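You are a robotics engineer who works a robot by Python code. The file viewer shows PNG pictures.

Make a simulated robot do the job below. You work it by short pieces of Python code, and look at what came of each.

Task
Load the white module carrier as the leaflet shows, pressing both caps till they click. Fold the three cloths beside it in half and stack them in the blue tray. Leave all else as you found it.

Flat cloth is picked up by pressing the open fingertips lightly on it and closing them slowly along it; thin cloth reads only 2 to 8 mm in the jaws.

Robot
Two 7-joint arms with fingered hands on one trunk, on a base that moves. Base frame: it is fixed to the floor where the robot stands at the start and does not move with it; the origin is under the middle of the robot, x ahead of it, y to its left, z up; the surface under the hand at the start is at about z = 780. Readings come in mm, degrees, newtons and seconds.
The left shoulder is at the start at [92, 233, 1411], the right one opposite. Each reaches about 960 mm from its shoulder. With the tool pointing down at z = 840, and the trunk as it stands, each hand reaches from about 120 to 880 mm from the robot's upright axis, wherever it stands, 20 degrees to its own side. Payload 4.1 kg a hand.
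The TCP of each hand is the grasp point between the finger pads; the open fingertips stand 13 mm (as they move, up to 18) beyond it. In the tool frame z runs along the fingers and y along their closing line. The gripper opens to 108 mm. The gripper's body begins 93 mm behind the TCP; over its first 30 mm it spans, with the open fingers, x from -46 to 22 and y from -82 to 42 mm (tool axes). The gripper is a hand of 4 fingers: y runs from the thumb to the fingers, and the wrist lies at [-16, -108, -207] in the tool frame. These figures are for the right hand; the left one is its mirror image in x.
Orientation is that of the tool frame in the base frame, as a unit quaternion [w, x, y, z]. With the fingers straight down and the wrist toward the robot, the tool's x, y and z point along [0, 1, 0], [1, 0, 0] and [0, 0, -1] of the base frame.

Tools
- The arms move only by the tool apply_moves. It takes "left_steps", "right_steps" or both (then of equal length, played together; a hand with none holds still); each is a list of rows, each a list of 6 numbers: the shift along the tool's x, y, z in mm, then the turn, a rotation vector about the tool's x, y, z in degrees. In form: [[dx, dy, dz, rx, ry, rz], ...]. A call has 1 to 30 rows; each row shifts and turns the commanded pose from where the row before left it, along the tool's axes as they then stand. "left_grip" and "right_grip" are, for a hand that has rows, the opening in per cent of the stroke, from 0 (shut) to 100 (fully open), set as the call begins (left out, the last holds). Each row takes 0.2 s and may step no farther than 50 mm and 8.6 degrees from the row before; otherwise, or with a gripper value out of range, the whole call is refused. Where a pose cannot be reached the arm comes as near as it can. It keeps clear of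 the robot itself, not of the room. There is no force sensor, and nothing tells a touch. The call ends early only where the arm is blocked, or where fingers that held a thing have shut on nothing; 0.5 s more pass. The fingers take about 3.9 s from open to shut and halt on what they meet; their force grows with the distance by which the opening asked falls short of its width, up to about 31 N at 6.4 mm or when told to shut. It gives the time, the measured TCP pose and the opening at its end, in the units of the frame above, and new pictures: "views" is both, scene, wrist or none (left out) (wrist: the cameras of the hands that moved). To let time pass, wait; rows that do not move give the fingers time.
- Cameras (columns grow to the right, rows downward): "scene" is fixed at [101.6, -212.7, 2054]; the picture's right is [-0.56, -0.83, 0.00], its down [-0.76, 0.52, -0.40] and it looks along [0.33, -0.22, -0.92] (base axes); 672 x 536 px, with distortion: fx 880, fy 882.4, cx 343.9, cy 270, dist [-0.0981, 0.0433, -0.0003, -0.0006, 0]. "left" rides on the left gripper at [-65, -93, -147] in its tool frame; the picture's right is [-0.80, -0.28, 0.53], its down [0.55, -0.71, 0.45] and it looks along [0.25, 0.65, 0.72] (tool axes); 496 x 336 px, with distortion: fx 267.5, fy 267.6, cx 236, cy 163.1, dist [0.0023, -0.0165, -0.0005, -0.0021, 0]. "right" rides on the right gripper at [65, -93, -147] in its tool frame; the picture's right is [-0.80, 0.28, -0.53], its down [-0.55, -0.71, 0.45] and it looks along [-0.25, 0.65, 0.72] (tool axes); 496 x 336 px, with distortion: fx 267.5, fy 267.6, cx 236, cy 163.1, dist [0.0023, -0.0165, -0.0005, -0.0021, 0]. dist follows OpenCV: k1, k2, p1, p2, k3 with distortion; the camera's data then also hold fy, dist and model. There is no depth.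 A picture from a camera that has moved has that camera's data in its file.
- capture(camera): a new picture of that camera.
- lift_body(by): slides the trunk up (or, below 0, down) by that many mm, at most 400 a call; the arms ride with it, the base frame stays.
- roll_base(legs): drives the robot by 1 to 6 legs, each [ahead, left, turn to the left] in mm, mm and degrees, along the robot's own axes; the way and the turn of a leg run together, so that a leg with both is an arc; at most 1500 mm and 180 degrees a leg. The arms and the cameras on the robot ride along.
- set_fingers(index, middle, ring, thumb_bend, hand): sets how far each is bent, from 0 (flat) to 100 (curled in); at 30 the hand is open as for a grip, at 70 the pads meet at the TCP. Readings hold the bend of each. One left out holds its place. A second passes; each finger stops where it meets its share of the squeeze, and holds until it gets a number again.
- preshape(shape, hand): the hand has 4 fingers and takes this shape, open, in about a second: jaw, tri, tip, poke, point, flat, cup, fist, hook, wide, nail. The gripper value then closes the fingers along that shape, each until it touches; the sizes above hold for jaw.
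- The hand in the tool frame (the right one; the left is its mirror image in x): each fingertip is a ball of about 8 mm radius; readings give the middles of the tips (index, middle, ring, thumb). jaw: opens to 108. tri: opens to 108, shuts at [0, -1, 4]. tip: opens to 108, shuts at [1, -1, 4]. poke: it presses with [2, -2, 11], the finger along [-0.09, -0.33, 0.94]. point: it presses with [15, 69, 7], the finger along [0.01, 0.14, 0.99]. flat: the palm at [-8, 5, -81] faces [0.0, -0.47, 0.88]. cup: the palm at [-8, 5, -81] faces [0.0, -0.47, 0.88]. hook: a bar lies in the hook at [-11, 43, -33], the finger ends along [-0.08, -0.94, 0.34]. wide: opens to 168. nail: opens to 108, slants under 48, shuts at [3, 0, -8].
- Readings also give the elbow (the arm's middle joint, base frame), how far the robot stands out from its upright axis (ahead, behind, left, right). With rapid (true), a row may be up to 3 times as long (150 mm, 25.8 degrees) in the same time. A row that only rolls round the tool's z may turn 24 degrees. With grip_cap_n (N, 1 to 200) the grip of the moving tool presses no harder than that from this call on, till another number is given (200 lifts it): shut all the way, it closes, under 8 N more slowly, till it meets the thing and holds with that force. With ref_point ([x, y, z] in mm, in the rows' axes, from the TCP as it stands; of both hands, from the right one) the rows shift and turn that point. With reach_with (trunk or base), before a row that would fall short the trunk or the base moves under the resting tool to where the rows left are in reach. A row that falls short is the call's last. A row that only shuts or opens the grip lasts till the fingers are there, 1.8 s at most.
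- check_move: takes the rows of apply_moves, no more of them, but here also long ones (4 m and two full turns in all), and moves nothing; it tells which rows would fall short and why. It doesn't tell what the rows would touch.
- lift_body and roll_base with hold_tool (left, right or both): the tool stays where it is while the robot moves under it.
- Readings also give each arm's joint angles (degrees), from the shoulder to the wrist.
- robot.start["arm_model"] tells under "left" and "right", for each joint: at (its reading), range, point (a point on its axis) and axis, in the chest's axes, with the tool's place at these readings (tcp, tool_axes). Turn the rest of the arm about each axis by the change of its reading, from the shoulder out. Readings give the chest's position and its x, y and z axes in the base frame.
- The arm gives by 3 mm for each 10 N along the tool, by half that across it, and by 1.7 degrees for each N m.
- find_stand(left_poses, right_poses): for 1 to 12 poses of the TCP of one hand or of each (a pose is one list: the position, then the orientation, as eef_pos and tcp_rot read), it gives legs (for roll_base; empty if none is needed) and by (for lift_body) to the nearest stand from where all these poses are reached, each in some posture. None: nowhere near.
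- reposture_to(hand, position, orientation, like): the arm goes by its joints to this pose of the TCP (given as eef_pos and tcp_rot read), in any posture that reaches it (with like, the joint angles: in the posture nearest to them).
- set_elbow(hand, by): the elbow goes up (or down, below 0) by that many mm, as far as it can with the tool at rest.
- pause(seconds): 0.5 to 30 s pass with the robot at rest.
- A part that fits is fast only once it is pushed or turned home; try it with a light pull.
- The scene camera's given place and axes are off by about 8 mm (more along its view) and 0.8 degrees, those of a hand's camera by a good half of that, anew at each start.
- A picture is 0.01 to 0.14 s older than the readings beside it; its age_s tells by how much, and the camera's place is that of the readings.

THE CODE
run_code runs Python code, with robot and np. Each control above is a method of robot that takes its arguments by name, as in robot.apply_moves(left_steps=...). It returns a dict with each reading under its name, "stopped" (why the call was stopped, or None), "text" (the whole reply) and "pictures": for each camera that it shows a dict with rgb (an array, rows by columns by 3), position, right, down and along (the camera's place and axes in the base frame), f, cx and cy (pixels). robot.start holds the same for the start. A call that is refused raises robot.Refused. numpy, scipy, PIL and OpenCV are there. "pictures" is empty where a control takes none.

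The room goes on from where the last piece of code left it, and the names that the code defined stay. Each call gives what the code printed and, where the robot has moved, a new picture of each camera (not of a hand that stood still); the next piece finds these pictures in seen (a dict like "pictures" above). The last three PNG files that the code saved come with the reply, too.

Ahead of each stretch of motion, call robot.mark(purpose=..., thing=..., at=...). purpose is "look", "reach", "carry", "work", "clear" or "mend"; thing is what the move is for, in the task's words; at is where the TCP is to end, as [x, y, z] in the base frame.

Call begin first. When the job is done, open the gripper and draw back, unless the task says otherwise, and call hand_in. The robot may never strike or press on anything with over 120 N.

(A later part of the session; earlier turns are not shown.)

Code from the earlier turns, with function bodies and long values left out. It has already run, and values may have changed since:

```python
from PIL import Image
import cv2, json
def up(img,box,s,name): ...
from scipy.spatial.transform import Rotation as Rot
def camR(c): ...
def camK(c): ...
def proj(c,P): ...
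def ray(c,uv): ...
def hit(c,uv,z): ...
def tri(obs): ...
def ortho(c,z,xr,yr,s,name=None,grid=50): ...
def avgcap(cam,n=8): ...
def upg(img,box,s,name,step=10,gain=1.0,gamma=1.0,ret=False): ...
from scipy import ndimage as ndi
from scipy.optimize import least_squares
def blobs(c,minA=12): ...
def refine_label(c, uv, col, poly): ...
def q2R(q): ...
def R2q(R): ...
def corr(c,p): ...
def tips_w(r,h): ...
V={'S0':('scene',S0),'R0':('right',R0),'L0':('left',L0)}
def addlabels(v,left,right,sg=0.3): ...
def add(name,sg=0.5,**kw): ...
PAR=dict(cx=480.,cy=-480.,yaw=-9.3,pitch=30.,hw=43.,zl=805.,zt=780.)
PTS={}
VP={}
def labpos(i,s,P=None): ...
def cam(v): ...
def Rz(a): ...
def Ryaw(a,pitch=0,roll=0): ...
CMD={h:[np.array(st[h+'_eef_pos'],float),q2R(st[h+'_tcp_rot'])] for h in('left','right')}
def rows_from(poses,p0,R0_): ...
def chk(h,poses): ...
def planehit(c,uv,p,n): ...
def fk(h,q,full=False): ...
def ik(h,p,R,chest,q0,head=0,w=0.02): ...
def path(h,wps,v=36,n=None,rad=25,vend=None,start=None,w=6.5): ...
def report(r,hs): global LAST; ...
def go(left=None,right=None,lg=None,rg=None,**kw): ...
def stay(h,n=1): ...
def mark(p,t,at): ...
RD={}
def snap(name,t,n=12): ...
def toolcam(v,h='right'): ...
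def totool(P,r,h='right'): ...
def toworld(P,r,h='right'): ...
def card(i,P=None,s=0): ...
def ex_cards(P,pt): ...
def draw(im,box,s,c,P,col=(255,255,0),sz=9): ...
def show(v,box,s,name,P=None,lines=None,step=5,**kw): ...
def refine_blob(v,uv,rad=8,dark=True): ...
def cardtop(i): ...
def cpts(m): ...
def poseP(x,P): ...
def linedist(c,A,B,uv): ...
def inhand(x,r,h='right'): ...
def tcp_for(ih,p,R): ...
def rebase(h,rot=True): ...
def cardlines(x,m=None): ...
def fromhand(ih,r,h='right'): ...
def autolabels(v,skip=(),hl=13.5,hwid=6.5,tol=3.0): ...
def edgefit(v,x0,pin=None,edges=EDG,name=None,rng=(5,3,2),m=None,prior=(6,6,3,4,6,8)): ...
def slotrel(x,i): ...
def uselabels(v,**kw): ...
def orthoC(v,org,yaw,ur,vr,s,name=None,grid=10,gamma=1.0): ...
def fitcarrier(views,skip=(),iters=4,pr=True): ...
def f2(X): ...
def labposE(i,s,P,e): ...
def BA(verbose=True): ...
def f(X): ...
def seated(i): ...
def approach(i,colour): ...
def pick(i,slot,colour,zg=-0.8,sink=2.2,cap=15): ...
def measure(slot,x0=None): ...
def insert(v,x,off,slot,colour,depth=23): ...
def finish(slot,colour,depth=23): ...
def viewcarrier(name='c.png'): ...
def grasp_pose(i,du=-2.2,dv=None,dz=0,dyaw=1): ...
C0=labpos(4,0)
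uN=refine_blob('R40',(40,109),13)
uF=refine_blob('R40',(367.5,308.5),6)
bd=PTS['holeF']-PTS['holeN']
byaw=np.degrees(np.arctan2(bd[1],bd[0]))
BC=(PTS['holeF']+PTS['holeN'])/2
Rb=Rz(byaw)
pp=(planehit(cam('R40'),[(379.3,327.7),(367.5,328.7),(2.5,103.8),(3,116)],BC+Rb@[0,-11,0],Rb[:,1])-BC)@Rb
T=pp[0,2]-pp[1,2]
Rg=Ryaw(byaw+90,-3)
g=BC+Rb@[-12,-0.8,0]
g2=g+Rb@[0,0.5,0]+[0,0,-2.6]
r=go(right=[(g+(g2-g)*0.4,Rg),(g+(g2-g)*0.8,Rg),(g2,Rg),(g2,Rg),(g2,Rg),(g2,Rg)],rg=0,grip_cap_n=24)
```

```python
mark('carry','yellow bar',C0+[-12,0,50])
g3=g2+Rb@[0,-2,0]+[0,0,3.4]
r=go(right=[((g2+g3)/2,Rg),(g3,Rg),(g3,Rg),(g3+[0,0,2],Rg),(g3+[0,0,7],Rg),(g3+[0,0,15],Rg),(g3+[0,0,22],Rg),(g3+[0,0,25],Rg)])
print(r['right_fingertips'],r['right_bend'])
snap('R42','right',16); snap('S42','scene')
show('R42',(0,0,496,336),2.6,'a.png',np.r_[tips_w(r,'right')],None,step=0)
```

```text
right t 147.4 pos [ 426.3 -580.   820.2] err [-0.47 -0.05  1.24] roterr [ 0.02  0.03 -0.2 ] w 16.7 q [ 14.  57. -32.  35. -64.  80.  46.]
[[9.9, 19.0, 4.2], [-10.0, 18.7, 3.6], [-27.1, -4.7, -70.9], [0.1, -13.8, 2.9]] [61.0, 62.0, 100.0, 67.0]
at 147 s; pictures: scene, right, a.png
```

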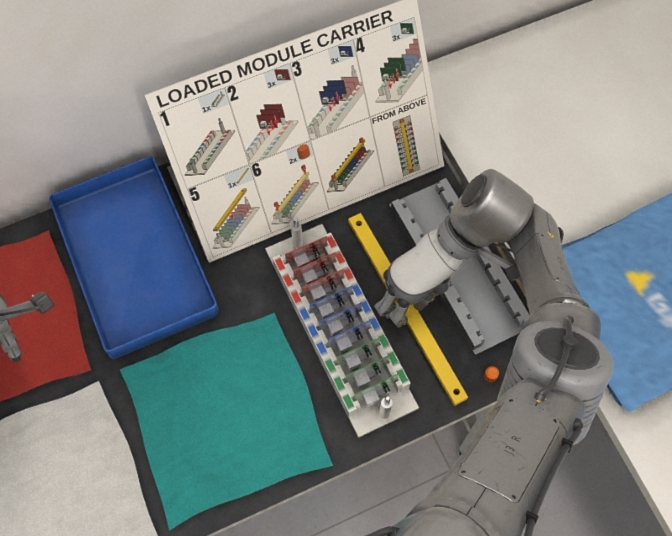

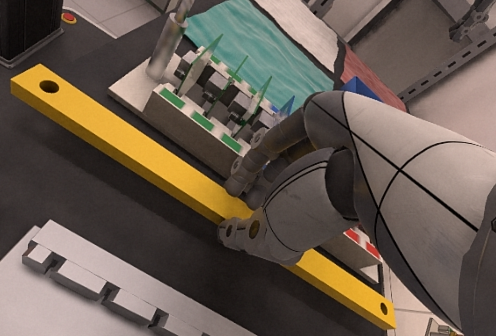

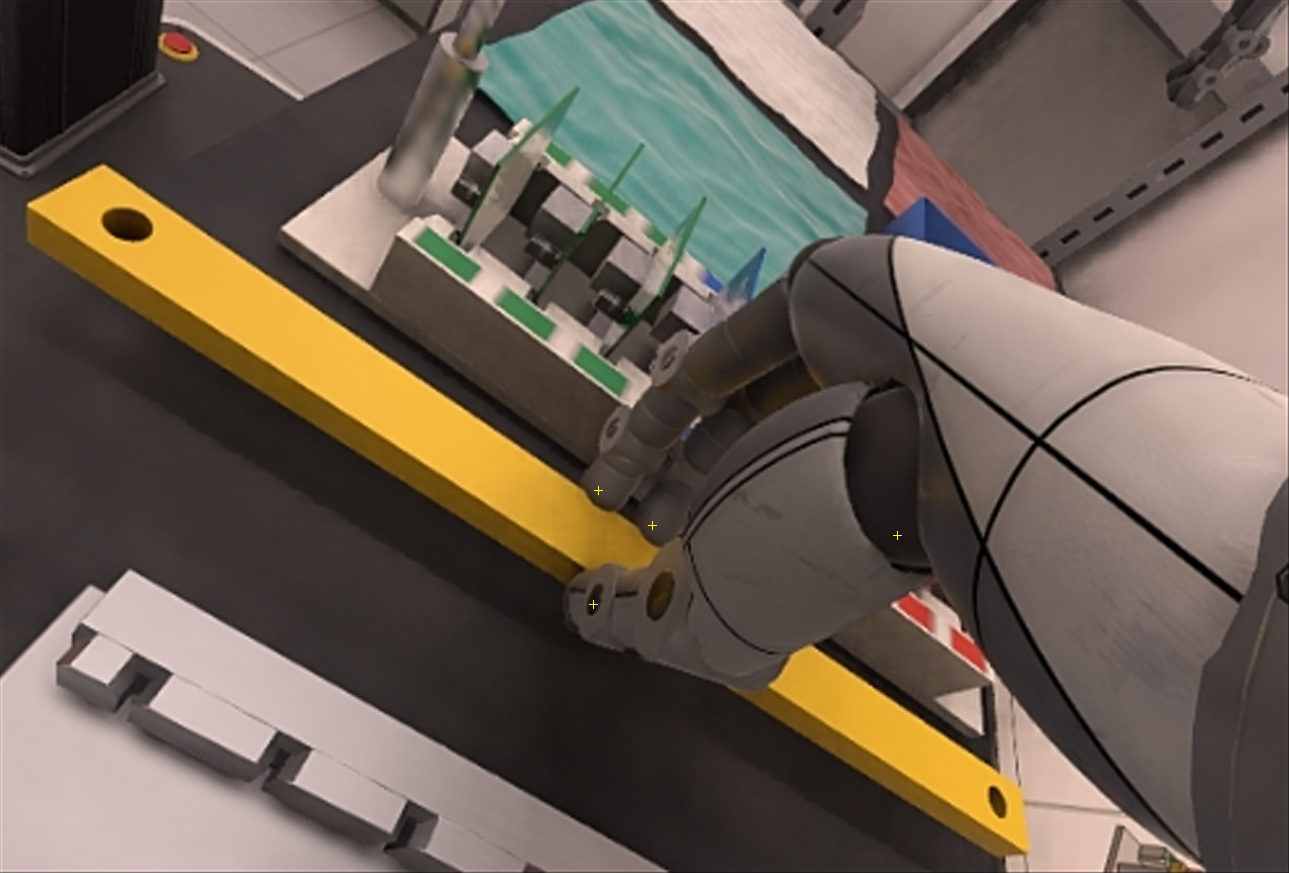

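```python
HL=153.15
BP=dict(NL=(-168.2,11,0),NR=(-168.2,-11,0),FL=(168.2,11,0),FR=(168.2,-11,0),NRb=(-168.2,-11,-12.2),FRb=(168.2,-11,-12.2),hN=(-HL,0,0),hF=(HL,0,0),hNb=(-HL,0,-12.2),hFb=(HL,0,-12.2))
def edgeobs(c,x,P,edges,R_):
    im=cv2.cvtColor(c['rgb'].astype(np.float32)/255,cv2.COLOR_RGB2Lab); ob=[]
    for a,b,t0_,t1_ in edges:
        A,B=poseP(x,P[a]),poseP(x,P[b]); ua,ub=proj(c,np.array([A+(B-A)*t0_,A+(B-A)*t1_])); L=np.linalg.norm(ub-ua); d=(ub-ua)/L; n=np.array([d[1],-d[0]])
        k=max(2,min(8,int(L/5)))
        for t in t0_+(np.arange(k)+.5)/k*(t1_-t0_):
            Pm=A+(B-A)*t; u=proj(c,Pm); ss=np.arange(-R_-1,R_+1.01,.25); G=u+ss[:,None,None]*n+np.arange(-1.5,1.6,1)[None,:,None]*d
            if G.min()<0 or G[...,1].max()>c['rgb'].shape[0]-2: continue
            pr=cv2.remap(im,G[...,0].astype(np.float32),G[...,1].astype(np.float32),cv2.INTER_CUBIC).mean(1)
            gr=np.linalg.norm(pr[6:]-pr[:-6],axis=1); s2=ss[3:-3]; j=np.argmax(gr*np.exp(-0.5*(s2/(R_*1.2))**2))
            if gr[j]<5: continue
            w=np.clip(gr-0.6*gr[j],0,None)*(np.abs(s2-s2[j])<1.3); e=(np.array(P[b],float)-P[a]); Pl=np.array(P[a],float)+e*t; e=e/np.linalg.norm(e)*3
            ob.append((Pl-e,Pl+e,u+n*(w@s2/w.sum())))
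    return ob
BEDG=[('NL','FL',.02,.38),('NR','FR',.02,.42),('NRb','FRb',.02,.42),('NL','FL',.8,.98),('NR','FR',.76,.98),('NRb','FRb',.74,.98),('NL','NR',.15,.85),('FL','FR',.15,.85)]
def barfit(vh,vs,x0,holes,edges=BEDG):
    x=np.array(x0,float); c=cam(vh)
    for R_ in (0,4,2.5,1.5):
        ob=edgeobs(c,x,BP,edges,R_) if R_ else []
        def f(x):
            r=[linedist(c,poseP(x,a),poseP(x,b),u)/0.4 for a,b,u in ob]
            for v_,k,uv in holes: r+=list((proj(cam(v_),poseP(x,BP[k]))-uv)/0.2)
            return np.r_[r,(x-x0)/np.array([5,5,5,10,3,3])]
        s=least_squares(f,x,loss='soft_l1',f_scale=1.5); x=s.x
    sd=np.sqrt(np.diag(np.linalg.inv(s.jac.T@s.jac)))
    print('barfit',x,sd,'med',np.median(np.abs(s.fun[:len(ob)]*0.4)).round(2),'holes',(s.fun[len(ob):-6]*0.2).round(2)); return x
def barlines(x): return [poseP(x,[BP[k] for k in ks_]) for ks_ in (['NL','FL','FR','NR','NL'],['NR','NRb','FRb','FR'])]
holes=[('R42','hN',refine_blob('R42',(49,86),13)),('R42','hF',refine_blob('R42',(383.5,308),6)),('S42','hF',refine_blob('S42',(358,223),5)),('S42','hN',refine_blob('S42',(457,392),5))]
print(holes)
xb=barfit('R42','S42',np.r_[BC+[0,0,26],0,0,byaw],holes)
Rm=Rot.from_rotvec(np.radians(xb[3:])); print(Rm.as_euler('ZYX',degrees=True),'tips in bar',(tips_w(RD['R42'],'right')[[0,1,3]]-xb[:3])@Rm.as_matrix())
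show('R42',(0,40,420,336),3.2,'a.png',poseP(xb,[BP['hN'],BP['hF']]),barlines(xb),step=0)
```

```text
[('R42', 'hN', array([48.81, 86.19])), ('R42', 'hF', array([383.43, 308.32])), ('S42', 'hF', array([358.48, 222.93])), ('S42', 'hN', array([456.1 , 391.37]))]
barfit [ 437.58 -576.86  817.71   -0.73    0.26   -6.83] [0.15 0.09 0.11 0.41 0.07 0.05] med 0.11 holes [ 0.37 -0.04 -0.   -0.26  0.12  0.05 -0.01  0.08]
[-6.83  0.22 -0.75] tips in bar [[-21.28  14.44  -0.6 ]
 [ -1.38  14.68   0.05]
 [-10.53 -18.07  -1.4 ]]
at 147 s; pictures: a.png
```

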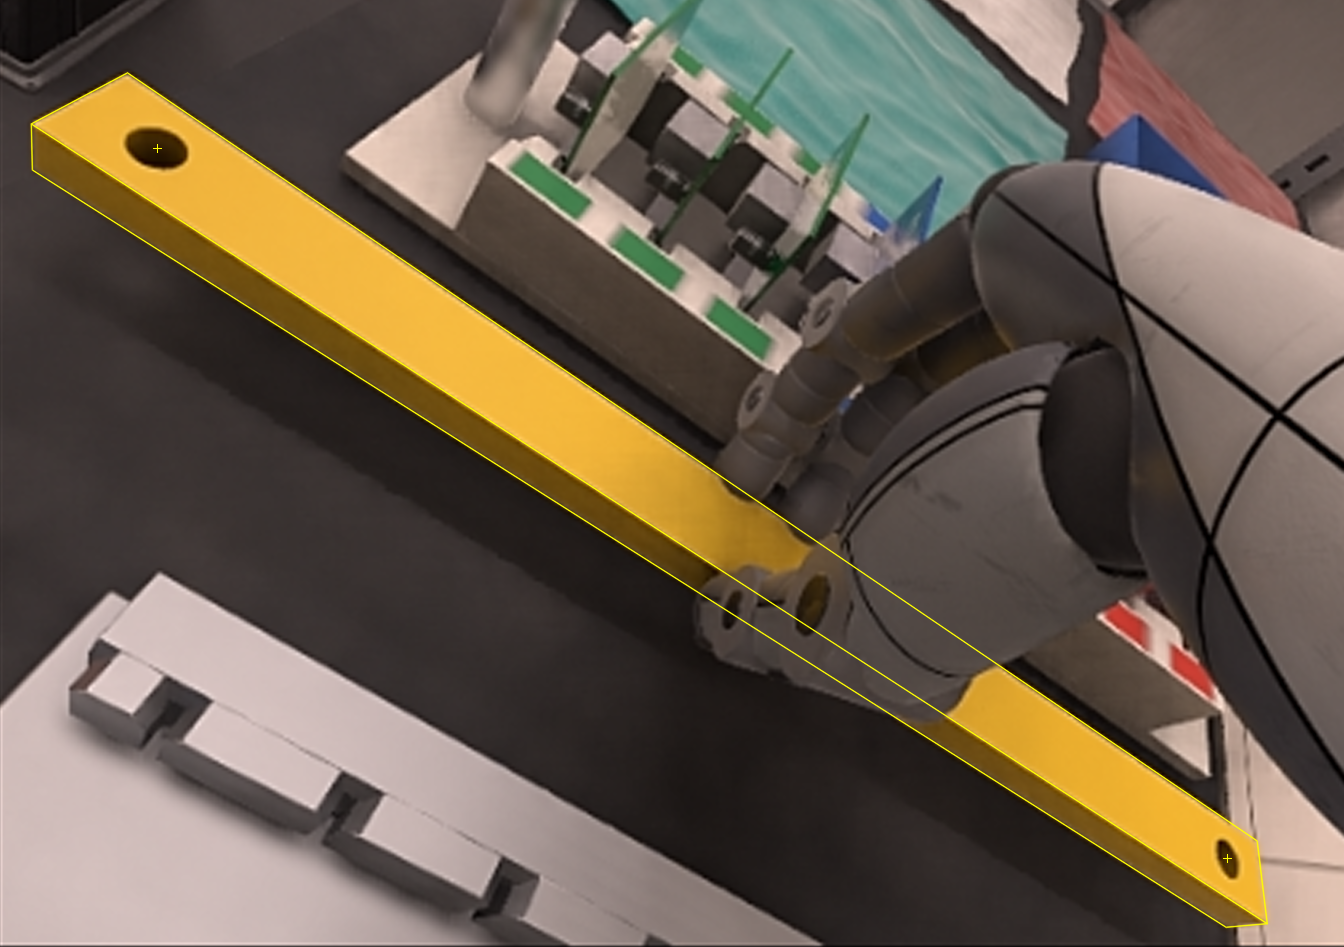

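```python
Rc=Rz(PAR['yaw']); C0=labpos(4,0); ZP=55.8
def pin(s_): return labpos(4,0)+Rz(PAR['yaw'])@[153*s_,0,ZP]
ihb=inhand(xb,RD['R42']); rebase('right'); p0,R0_=CMD['right']
p,R=tcp_for(ihb,C0+[0,0,ZP+12.2+6],Rc)
mark('carry','yellow bar',p)
r=go(right=path('right',[([p0[0]+5,p0[1]+12,p[2]+10],R0_),(p+[0,0,10],R),(p,R)],v=18,rad=28))
print(r['right_fingertips'])
snap('R43','right',20); snap('S43','scene',16); fitcarrier(['S43'])
xp=fromhand(ihb,r)
def barrel(x): return (poseP(x,[BP['hNb'],BP['hFb']])-[pin(-1),pin(1)])@Rz(PAR['yaw'])
print(barrel(xp))
show('R43',(0,40,420,336),3.2,'a.png',np.r_[poseP(xp,[BP['hN'],BP['hF']]),[pin(1),pin(-1)],[labpos(i,-1) for i in range(9)]],barlines(xp),step=0)
show('S43',(255,190,435,445),4.5,'b.png',np.r_[poseP(xp,[BP['hN'],BP['hF']])],None,step=0)
```

```text
right t 150.7 pos [ 463.8 -483.   893.8] err [0.33 0.64 0.31] roterr [-0.31 -0.13  0.2 ] w 16.5 q [ 10.  62. -28.  64. -66.  72.  70.]
[[9.9, 19.0, 4.2], [-8.6, 19.2, 4.5], [-27.1, -4.7, -70.9], [0.1, -13.8, 2.9]]
carrier [ 474.8  -480.75   -8.13] n 15 rms 0.08
[[0.16 1.28 6.06]
 [0.46 0.22 6.64]]
at 151 s; pictures: scene, right, a.png, b.png
```

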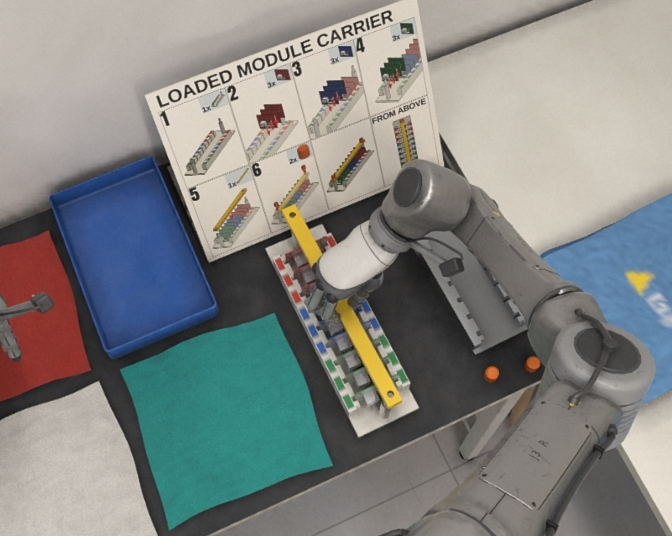

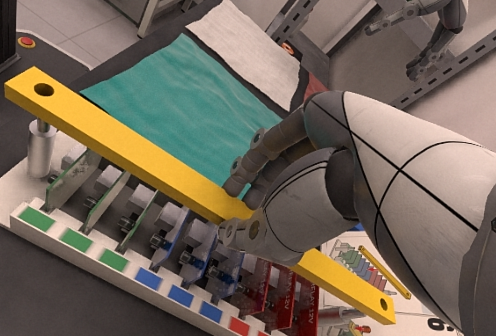

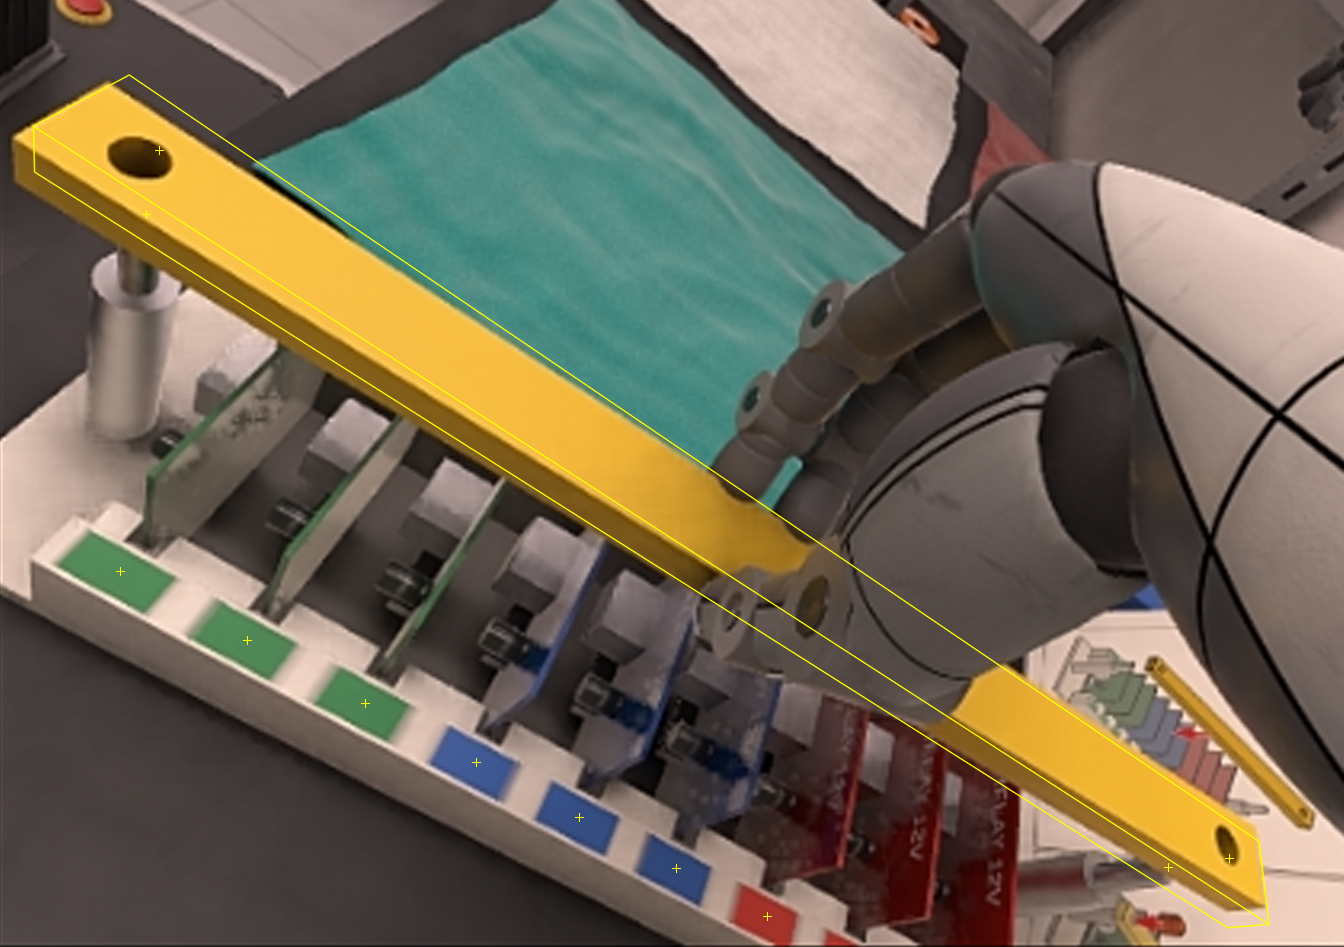

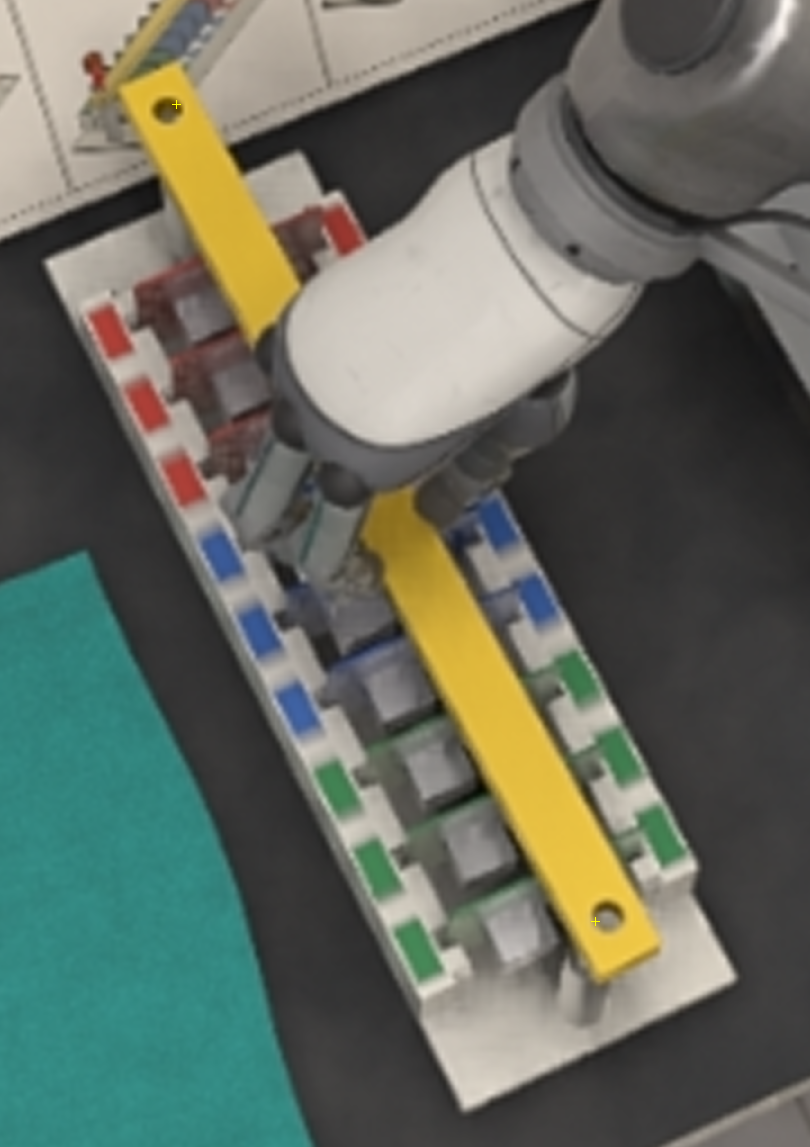

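```python
def holefind(v,x,k,rad):
    c=cam(v); P=poseP(x,BP[k]); Rm=Rot.from_rotvec(np.radians(x[3:])).as_matrix()
    for it in range(3):
        g=np.stack(np.meshgrid(np.arange(-8,8.01,.25),np.arange(-8,8.01,.25),indexing='ij'),-1)
        uv=proj(c,P+np.concatenate([g,np.zeros(g.shape[:2]+(1,))],-1)@Rm.T).astype(np.float32)
        px=cv2.remap(c['rgb'].astype(np.float32),uv[...,0],uv[...,1],cv2.INTER_LINEAR); y=(px[...,0]+px[...,1])/2-px[...,2]
        hi=np.percentile(y,80); w=np.clip((hi*0.8-y)/(hi*0.3),0,1)
        lab,n=ndi.label(w>0.3); cands=[(np.hypot(*g[lab==i].mean(0))+(5 if (lab==i).sum()<400 else 0),i) for i in range(1,n+1)]
        w=w*ndi.binary_dilation(lab==min(cands)[1],iterations=3)
        d=(w[...,None]*g).sum((0,1))/w.sum(); P=P+Rm@[d[0],d[1],0]
    return proj(c,P)
def measbar(n,x0):
    vh,vs='R%d'%n,'S%d'%n
    holes=[(v_,k,holefind(v_,x0,k,0)) for v_ in (vh,vs) for k in ('hN','hF')]
    x=barfit(vh,vs,x0,holes)
    L=[o for o in autolabels(vh) if o[7] and o[1]==-1]; print('labels',[(o[0],float(o[2]),float(o[3])) for o in L])
    print('rel',barrel(x).ravel()); return x
xb=measbar(43,xp+[0,0,0,0,0,1.3])
ihb=inhand(xb,RD['R43']); rebase('right')
mark('work','yellow bar',C0+[-12,0,48])
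p,R=tcp_for(ihb,C0+[0,0,ZP+12.2+2.5],Rc)
r=go(right=path('right',[(p,R)],n=3))
print(r['right_fingertips'])
snap('R44','right',16); snap('S44','scene',12)
xp=fromhand(ihb,r); print('pred',barrel(xp).ravel())
xb=measbar(44,xp)
show('R44',(0,40,420,336),3.2,'a.png',np.r_[poseP(xb,[BP['hN'],BP['hF']]),[pin(1),pin(-1),pin(1)-[0,0,22.8],pin(-1)-[0,0,22.8]],[labpos(i,-1) for i in range(9)]],barlines(xb),step=0)
```

```text
barfit [ 474.48 -480.06  891.35    0.67   -0.21   -6.93] [0.14 0.1  0.11 0.42 0.07 0.05] med 0.13 holes [ 0.13 -0.15 -0.13  0.   -0.1   0.12 -0.03 -0.44]
labels [(3, -0.28, -0.51), (4, -0.29, -0.45), (5, -0.38, -0.42), (6, -0.33, -0.39), (7, -0.23, -0.35), (8, -0.27, -0.33)]
rel [-0.49 -2.43  5.79 -0.26  3.99  6.7 ]
right t 151.8 pos [ 463.9 -484.   889.6] err [-0.2  -0.59 -0.53] roterr [-0.09  0.17 -0.04] w 16.7 q [ 10.  62. -28.  64. -66.  71.  71.]
[[9.9, 19.0, 4.2], [-8.6, 19.2, 4.5], [-27.1, -4.7, -70.9], [0.1, -13.8, 2.9]]
pred [-0.28 -0.71  2.4   0.02 -0.39  1.49]
barfit [ 474.61 -481.3   887.11   -0.09   -0.18   -8.14] [0.13 0.09 0.11 0.42 0.07 0.04] med 0.13 holes [ 0.07 -0.06 -0.1  -0.03 -0.3   0.    0.03 -0.33]
labels [(3, -0.14, -0.49), (4, -0.11, -0.43), (5, -0.17, -0.38), (6, -0.11, -0.34), (7, -0.06, -0.29), (8, -0.06, -0.25)]
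rel [-0.21 -0.57  1.52  0.08 -0.62  2.49]
at 152 s; pictures: scene, right, a.png
```

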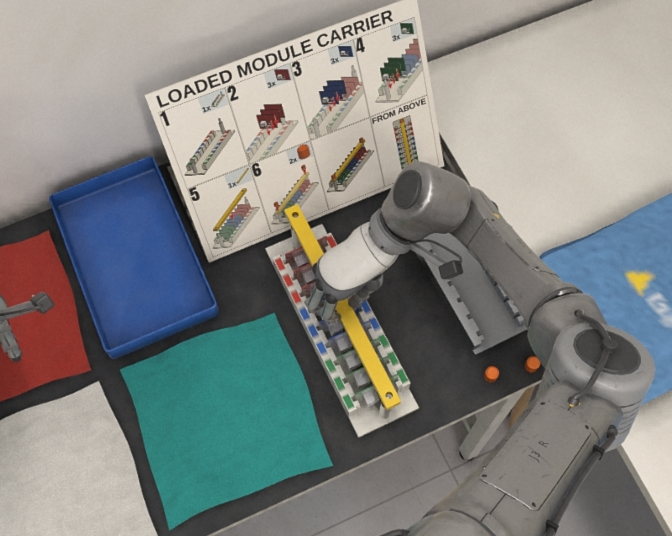

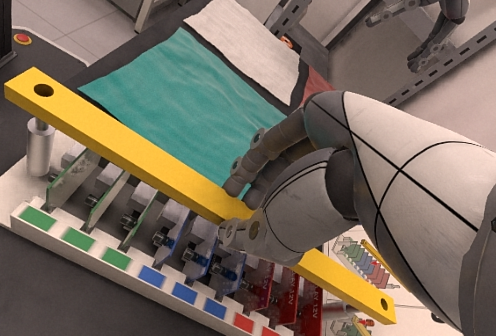

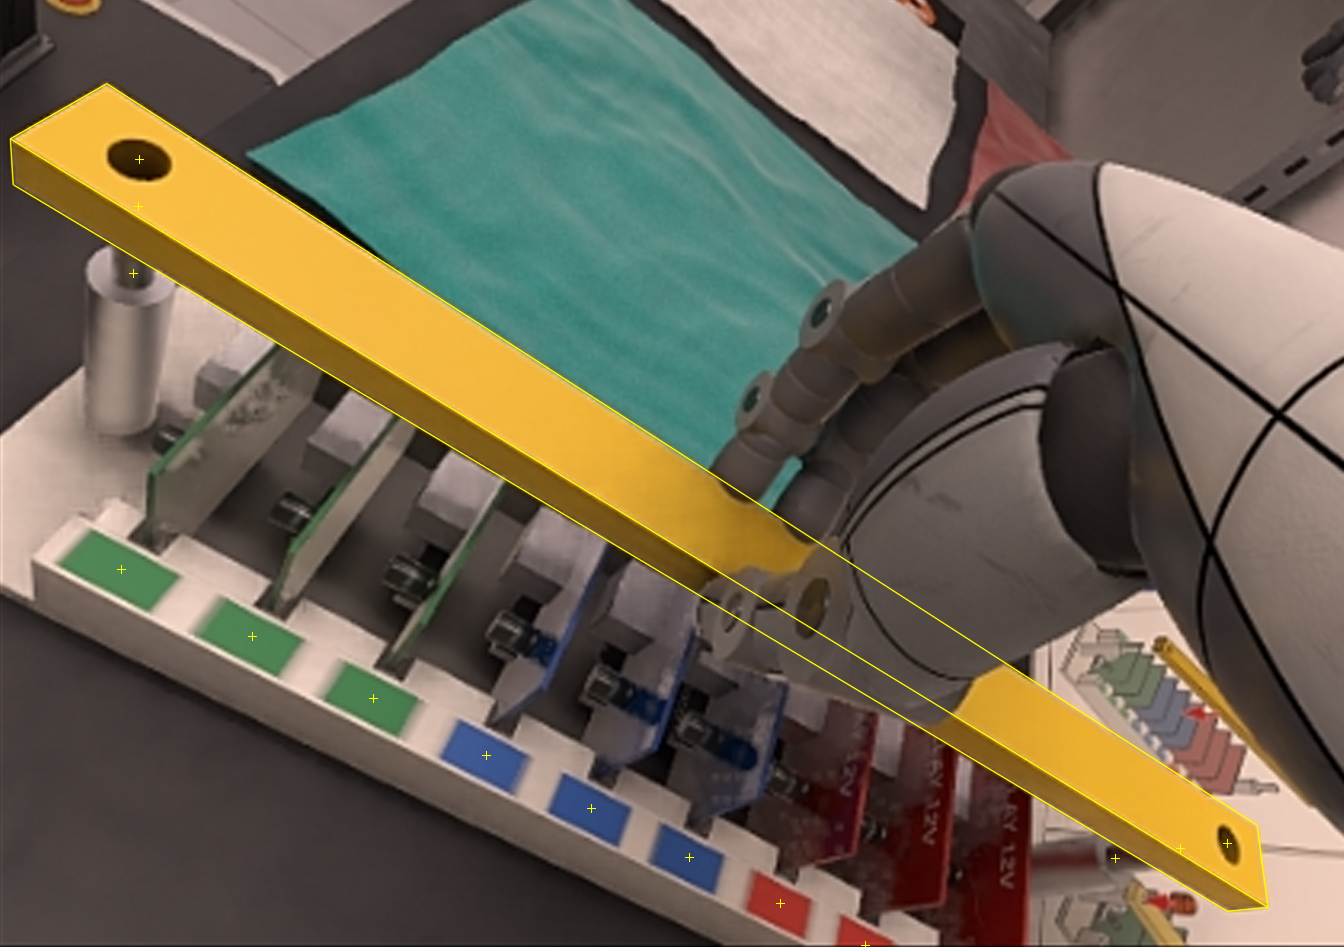

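```python
ihb=inhand(xb,RD['R44']); rebase('right'); p,R=CMD['right']
p1=p+Rc@[0,0.3,-8.5]
r=go(right=path('right',[(p1,R)],n=4))
snap('R45','right',10); snap('S45','scene',8)
xp=fromhand(ihb,r); print('pred',barrel(xp).ravel())
xb=measbar(45,xp)
okb=np.abs(barrel(xb)[:,2]-barrel(xp)[:,2]).max()<1.5 and barrel(xb)[:,2].max()<-4.5
print(okb)
if okb:
    dz=-21.8-barrel(xb)[:,2].mean()
    p2=CMD['right'][0]+[0,0,dz]
    r=go(right=path('right',[(p2,R)],n=5))
    snap('R46','right',10); snap('S46','scene',8)
    xb=measbar(46,fromhand(ihb,r))
    show('R46',(0,40,420,336),3.2,'a.png',np.r_[[pin(1),pin(-1),pin(1)-[0,0,22.8],pin(-1)-[0,0,22.8]]],barlines(xb),step=0)
```

```text
right t 153.1 pos [ 464.5 -483.5  881.1] err [0.56 0.2  0.  ] roterr [ 0.  0. -0.] w 16.9 q [ 10.  62. -28.  63. -66.  71.  70.]
pred [ 0.31  0.01 -6.98  0.61 -0.04 -6.01]
barfit [ 475.29 -481.33  878.57    1.15   -0.01   -8.17] [0.13 0.09 0.11 0.42 0.07 0.04] med 0.08 holes [ 0.17 -0.13 -0.12 -0.01 -0.14  0.05  0.06 -0.13]
labels [(3, -0.38, -0.59), (4, -0.35, -0.47), (5, -0.44, -0.47), (6, -0.36, -0.46), (7, -0.26, -0.45), (8, -0.29, -0.34)]
rel [ 0.41 -0.17 -6.35  0.71 -0.35 -6.71]
True
right t 155.3 pos [ 464.5 -483.7  865.9] err [0.56 0.   0.07] roterr [ 0.  0. -0.] w 16.5 q [ 11.  60. -29.  60. -66.  71.  68.]
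barfit [ 475.89 -481.85  863.95    2.34   -0.06   -8.16] [0.16 0.13 0.16 0.45 0.08 0.05] med 0.16 holes [ 0.22  4.48 -1.96  1.59 -0.16 -0.11  0.38  0.84]
labels [(3, -0.16, -0.36), (4, -0.16, -0.34), (5, -0.26, -0.33), (6, -0.18, -0.28), (7, -0.1, -0.23), (8, -0.12, -0.2)]
rel [  1.07  -0.36 -20.85   1.37  -0.51 -21.44]
at 155 s; pictures: scene, right, a.png
```

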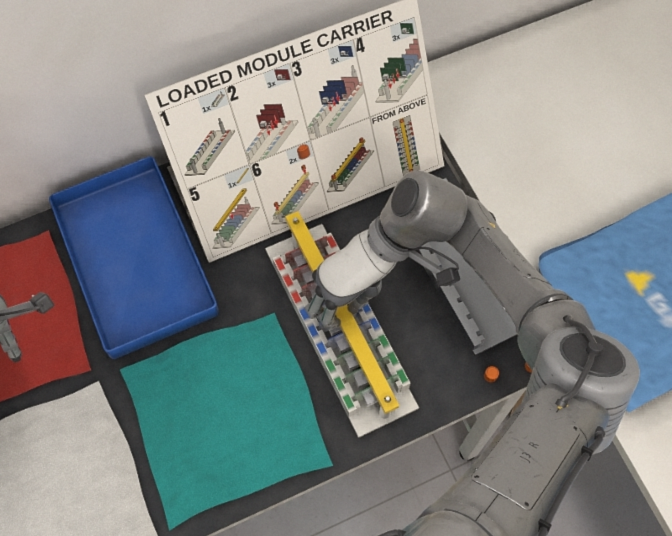

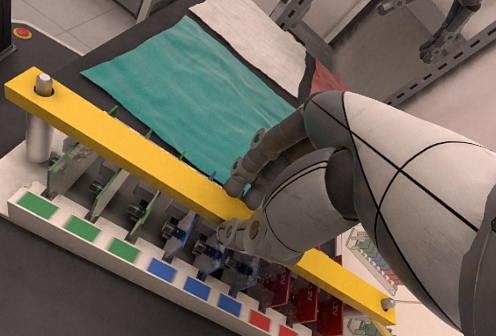

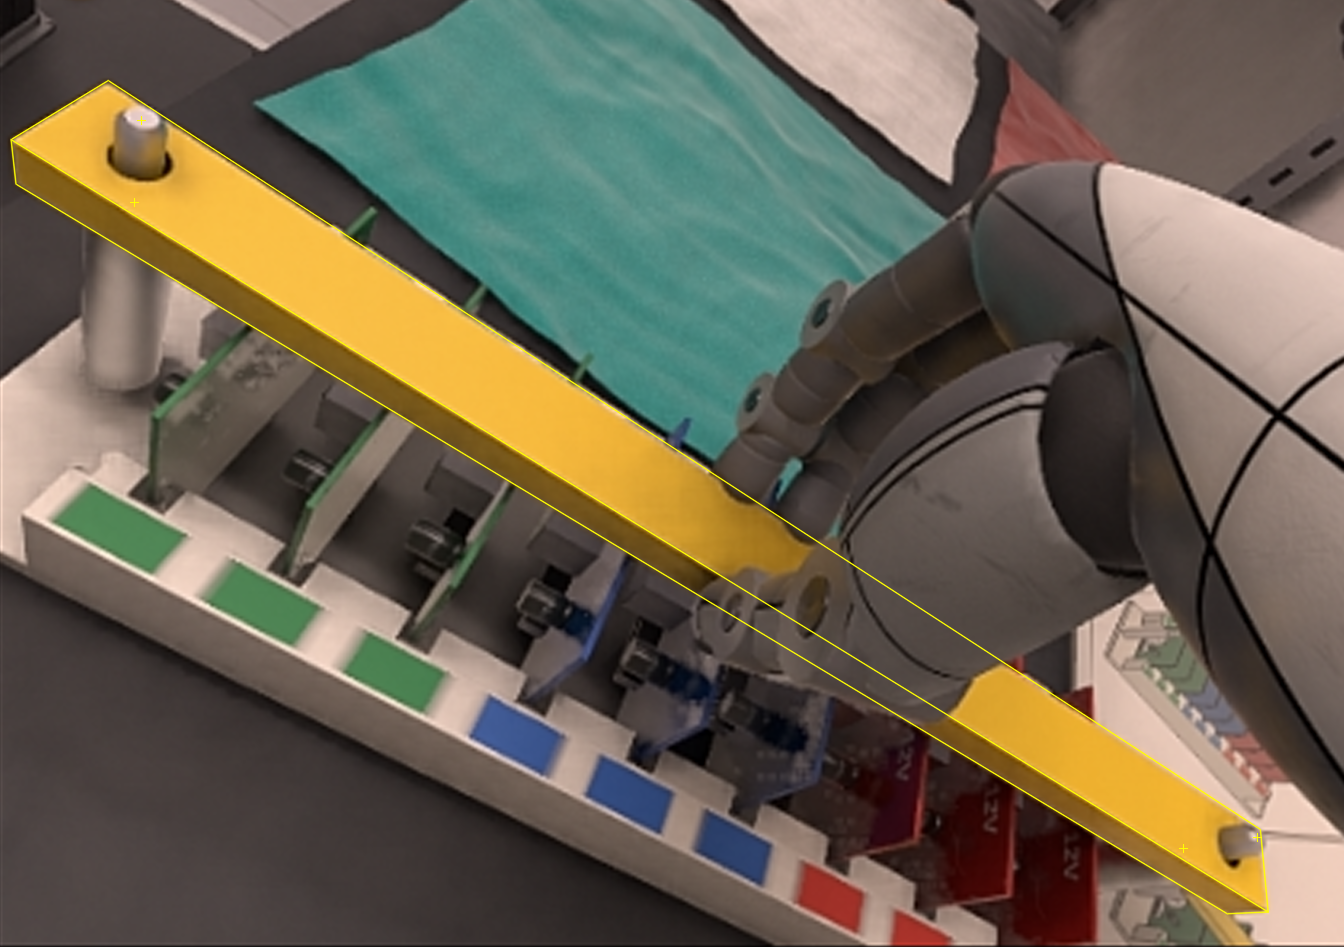

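```python
p,R=CMD['right']
mark('clear','yellow bar',p+[0,0,30])
r=go(right=[(p,R),(p,R),(p+[0,0,1],R)],rg=34)
cap1=hit(cam('S46'),(491.5,372.2),798); cap2=hit(cam('S46'),(532.8,362.6),798); print(cap1,cap2)
YC=45; Rcap=Ryaw(YC,-3)
mark('reach','cap',cap1)
r=go(right=path('right',[(p+[0,-3,36],R),(cap1+[10,12,75],Rcap),(cap1+[0,0,22],Rcap)],v=30,rad=26))
print(r['right_fingertips'])
snap('R47','right',20); snap('S47','scene',16); fitcarrier(['S47'])
show('R47',(150,170,300,320),8,'a.png',np.r_[[cap1,cap2],tips_w(r,'right')],None,step=5)
show('S47',(255,190,435,445),4.5,'b.png',[pin(1),pin(-1)],None,step=0)
```

```text
right t 157.4 pos [ 464.5 -484.5  866.2] err [ 0.56 -0.8  -0.63] roterr [ 0.  0. -0.] w 38.8 q [ 11.  60. -29.  60. -66.  71.  68.]
[ 282.47 -625.88  798.  ] [ 259.2  -686.81  798.  ]
right t 160.6 pos [ 282.4 -626.   820.7] err [-0.07 -0.12  0.7 ] roterr [ 0.02 -0.01  0.03] w 38.6 q [-24.  60.  -9.  62. -50.  54.  66.]
[[10.7, 26.1, 3.7], [-9.5, 25.7, 3.9], [-27.0, -8.4, -59.9], [-1.6, -26.8, 3.0]]
carrier [ 474.84 -480.73   -8.12] n 18 rms 0.07
at 161 s; pictures: scene, right, a.png, b.png
```

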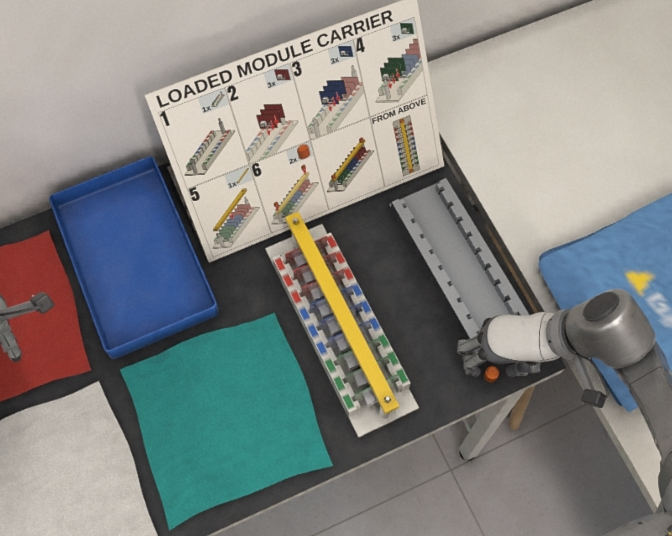

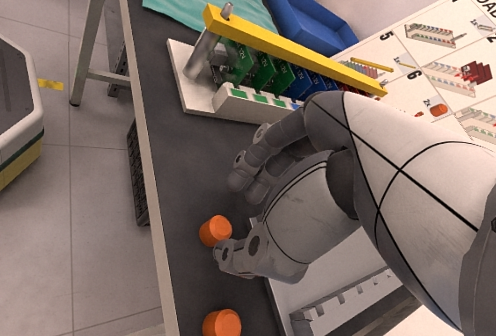

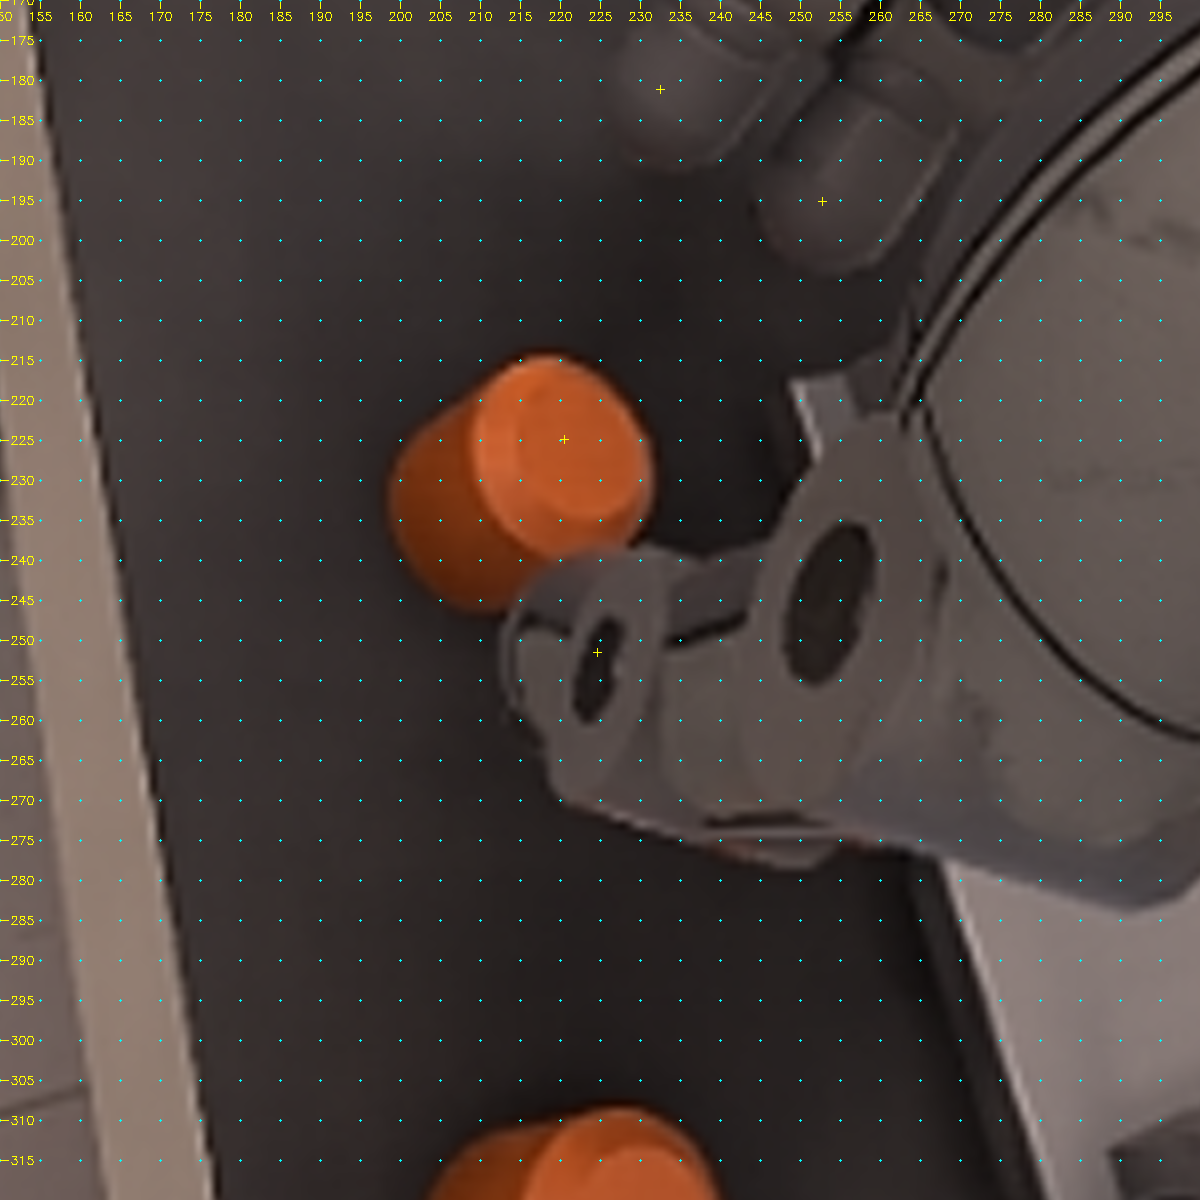

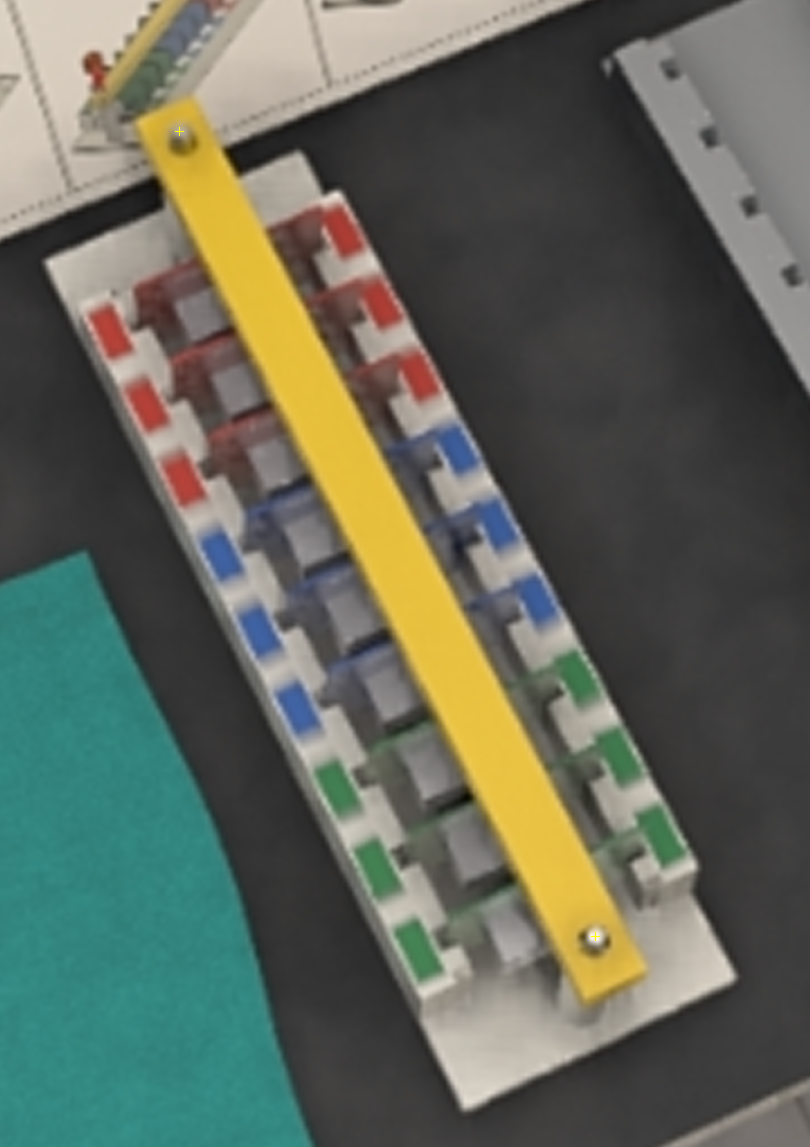

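```python
KM=dict(r=10.,h1=17.,H=19.5,r2=7.)
th=np.radians(np.arange(0,360,6))
def capcircles(x,m=None):
    m=m or KM; Rm=Rot.from_rotvec(np.radians([x[3],x[4],0])).as_matrix() if len(x)>3 else np.eye(3)
    return [np.c_[r_*np.cos(th),r_*np.sin(th),np.full(len(th),z_)]@Rm.T+x[:3] for r_,z_ in ((m['r'],0),(m['r'],m['h1']),(m['r2'],m['H']))]
def caphull(c,x,m=None):
    uv=proj(c,np.vstack(capcircles(x,m))); return uv[cv2.convexHull(uv.astype(np.float32),returnPoints=False)[:,0]]
def polydist(poly,pts):
    a=poly; b=np.roll(poly,-1,0); d=b-a; L=np.linalg.norm(d,axis=1); k=L>1e-6; a,d,L=a[k],d[k],L[k]
    n=np.c_[d[:,1],-d[:,0]]/L[:,None]; n*=np.sign(((a-poly.mean(0))*n).sum(1))[:,None]
    return ((pts[:,None,:]-a[None])*n[None]).sum(2).max(1)
def capedge(c,x,R_,angs=None):
    im=c['rgb'].astype(np.float32); o=(im[...,0]-im[...,1]*1.25)/(im.sum(2)+30); hull=caphull(c,x); cen=hull.mean(0); out=[]
    for a in np.arange(0,360,6):
        if angs is not None and not any((a-a0)%360<=(a1-a0)%360 for a0,a1 in angs): continue
        d=np.array([np.cos(np.radians(a)),np.sin(np.radians(a))]); rr=np.arange(0,45,.1); dd=polydist(hull,cen+rr[:,None]*d); r0=rr[np.argmin(np.abs(dd))]
        ss=r0+np.arange(-R_-1.5,R_+1.51,.2); G=cen+ss[:,None]*d
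        if G.min()<1 or G[:,1].max()>im.shape[0]-2: continue
        px=cv2.remap(im,G[None,:,0].astype(np.float32),G[None,:,1].astype(np.float32),cv2.INTER_LINEAR)[0]; pr=px[:,0]-1.3*px[:,1]+0.3*px[:,2]*0
        gr=pr[:-7]-pr[7:]; s2=(ss[:-7]+ss[7:])/2
        js=[j for j in range(1,len(gr)-1) if gr[j]>=gr[j-1] and gr[j]>=gr[j+1] and gr[j]>max(8,0.45*gr.max())]
        if not js: continue
        j=js[-1]; w=np.clip(gr-0.6*gr[j],0,None)*(np.abs(s2-s2[j])<1.2); out.append(cen+d*(w@s2/w.sum()))
    return np.array(out)
x=np.r_[cap1[:2],779.6]
vs={'R47':[(110,40)],'R25':None,'R34':None,'S0':None}
tops={'R47':(222,225.8),'R25':(120.2,281),'R34':(61.5,316.8)}
for R_ in (3,2,1.5):
    E={v_:capedge(cam(v_),x,R_,a) for v_,a in vs.items()}
    def f(X):
        m=dict(r=X[3],h1=X[4],H=X[5],r2=7.0)
        return np.concatenate([polydist(caphull(cam(v_),X[:3],m),e)/0.4 for v_,e in E.items()]+[(proj(cam(v_),X[:3]+[0,0,X[5]])-uv)/0.2 for v_,uv in tops.items()]+[[(X[2]-779.6)/1.0]])
    s=least_squares(f,np.r_[x,KM['r'],KM['h1'],KM['H']],loss='cauchy'); x=s.x[:3]; KM.update(r=s.x[3],h1=s.x[4],H=s.x[5])
print(s.x,np.sqrt(np.diag(np.linalg.inv(s.jac.T@s.jac))),np.median(np.abs(s.fun)))
xcap1=x.copy()
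def showcap(v,x,box,sc,name,E=None,P=None):
    im=upg(V[v][1]['rgb'],box,sc,None,0,ret=True,gamma=0.8); c=cam(v)
    for poly in (caphull(c,x),proj(c,capcircles(x)[2])): cv2.polylines(im,[np.round((poly-box[:2])*sc*16).astype(np.int32)],True,(255,255,0),1,cv2.LINE_AA,shift=4)
    if E is not None:
        for u in E: cv2.circle(im,tuple(np.round((u-box[:2])*sc).astype(int).tolist()),2,(0,255,255),-1)
    if P is not None: draw(im,box,sc,c,P,(0,255,0))
    if name: Image.fromarray(im).save(name)
    return im
Image.fromarray(np.hstack([showcap('R47',x,(190,205,245,260),10,None,E['R47']),showcap('R25',x,(90,257,145,312),10,None,E['R25'])])).save('a.png')
```

```text
[ 282.54 -627.37  780.22   10.37   16.3    18.83] [0.07 0.04 0.27 0.05 0.38 0.35] 0.7110653798129831
at 161 s; pictures: a.png
```

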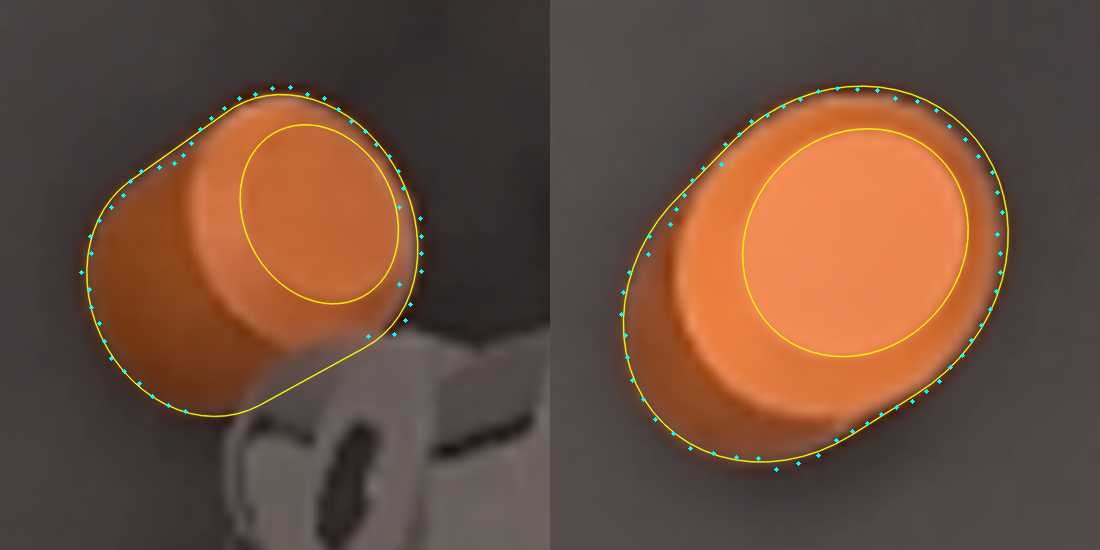

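```python
KM.update(r=10.2)
def pickcap(xc):
    rebase('right'); g=np.r_[xc[:2],796.0]+Rz(YC)@[-2.0,0,0]
    r=go(right=path('right',[(g,Rcap)],n=5))
    r=go(right=stay('right',1),rg=0,grip_cap_n=26)
    print(r['right_fingertips']); return g
g=pickcap(xcap1)
snap('R48','right',12)
ihc=totool(np.r_[g[:2]+(Rz(YC)@[2.0,0,0])[:2],780.2],RD['R48'])
showcap('R48',toworld(ihc,RD['R48']),(195,175,275,255),10,'a.png',P=tips_w(RD['R48'],'right')[[0,1,3]]);
```

```text
right t 161.8 pos [ 281.  -630.1  796.2] err [-0.12 -1.32  0.2 ] roterr [ 0.13 -0.05  0.03] w 38.6 q [-21.  58. -10.  56. -50.  56.  63.]
right t 163.9 pos [ 281.1 -629.9  796.4] err [-0.02 -1.12  0.4 ] roterr [ 0.13 -0.05  0.03] w 13.1 q [-21.  58. -10.  56. -50.  56.  63.]
[[9.8, 16.2, 3.8], [-10.8, 12.1, 2.5], [-26.9, -7.7, -65.4], [0.5, -12.2, 2.1]]
at 164 s; pictures: scene, right, a.png
```

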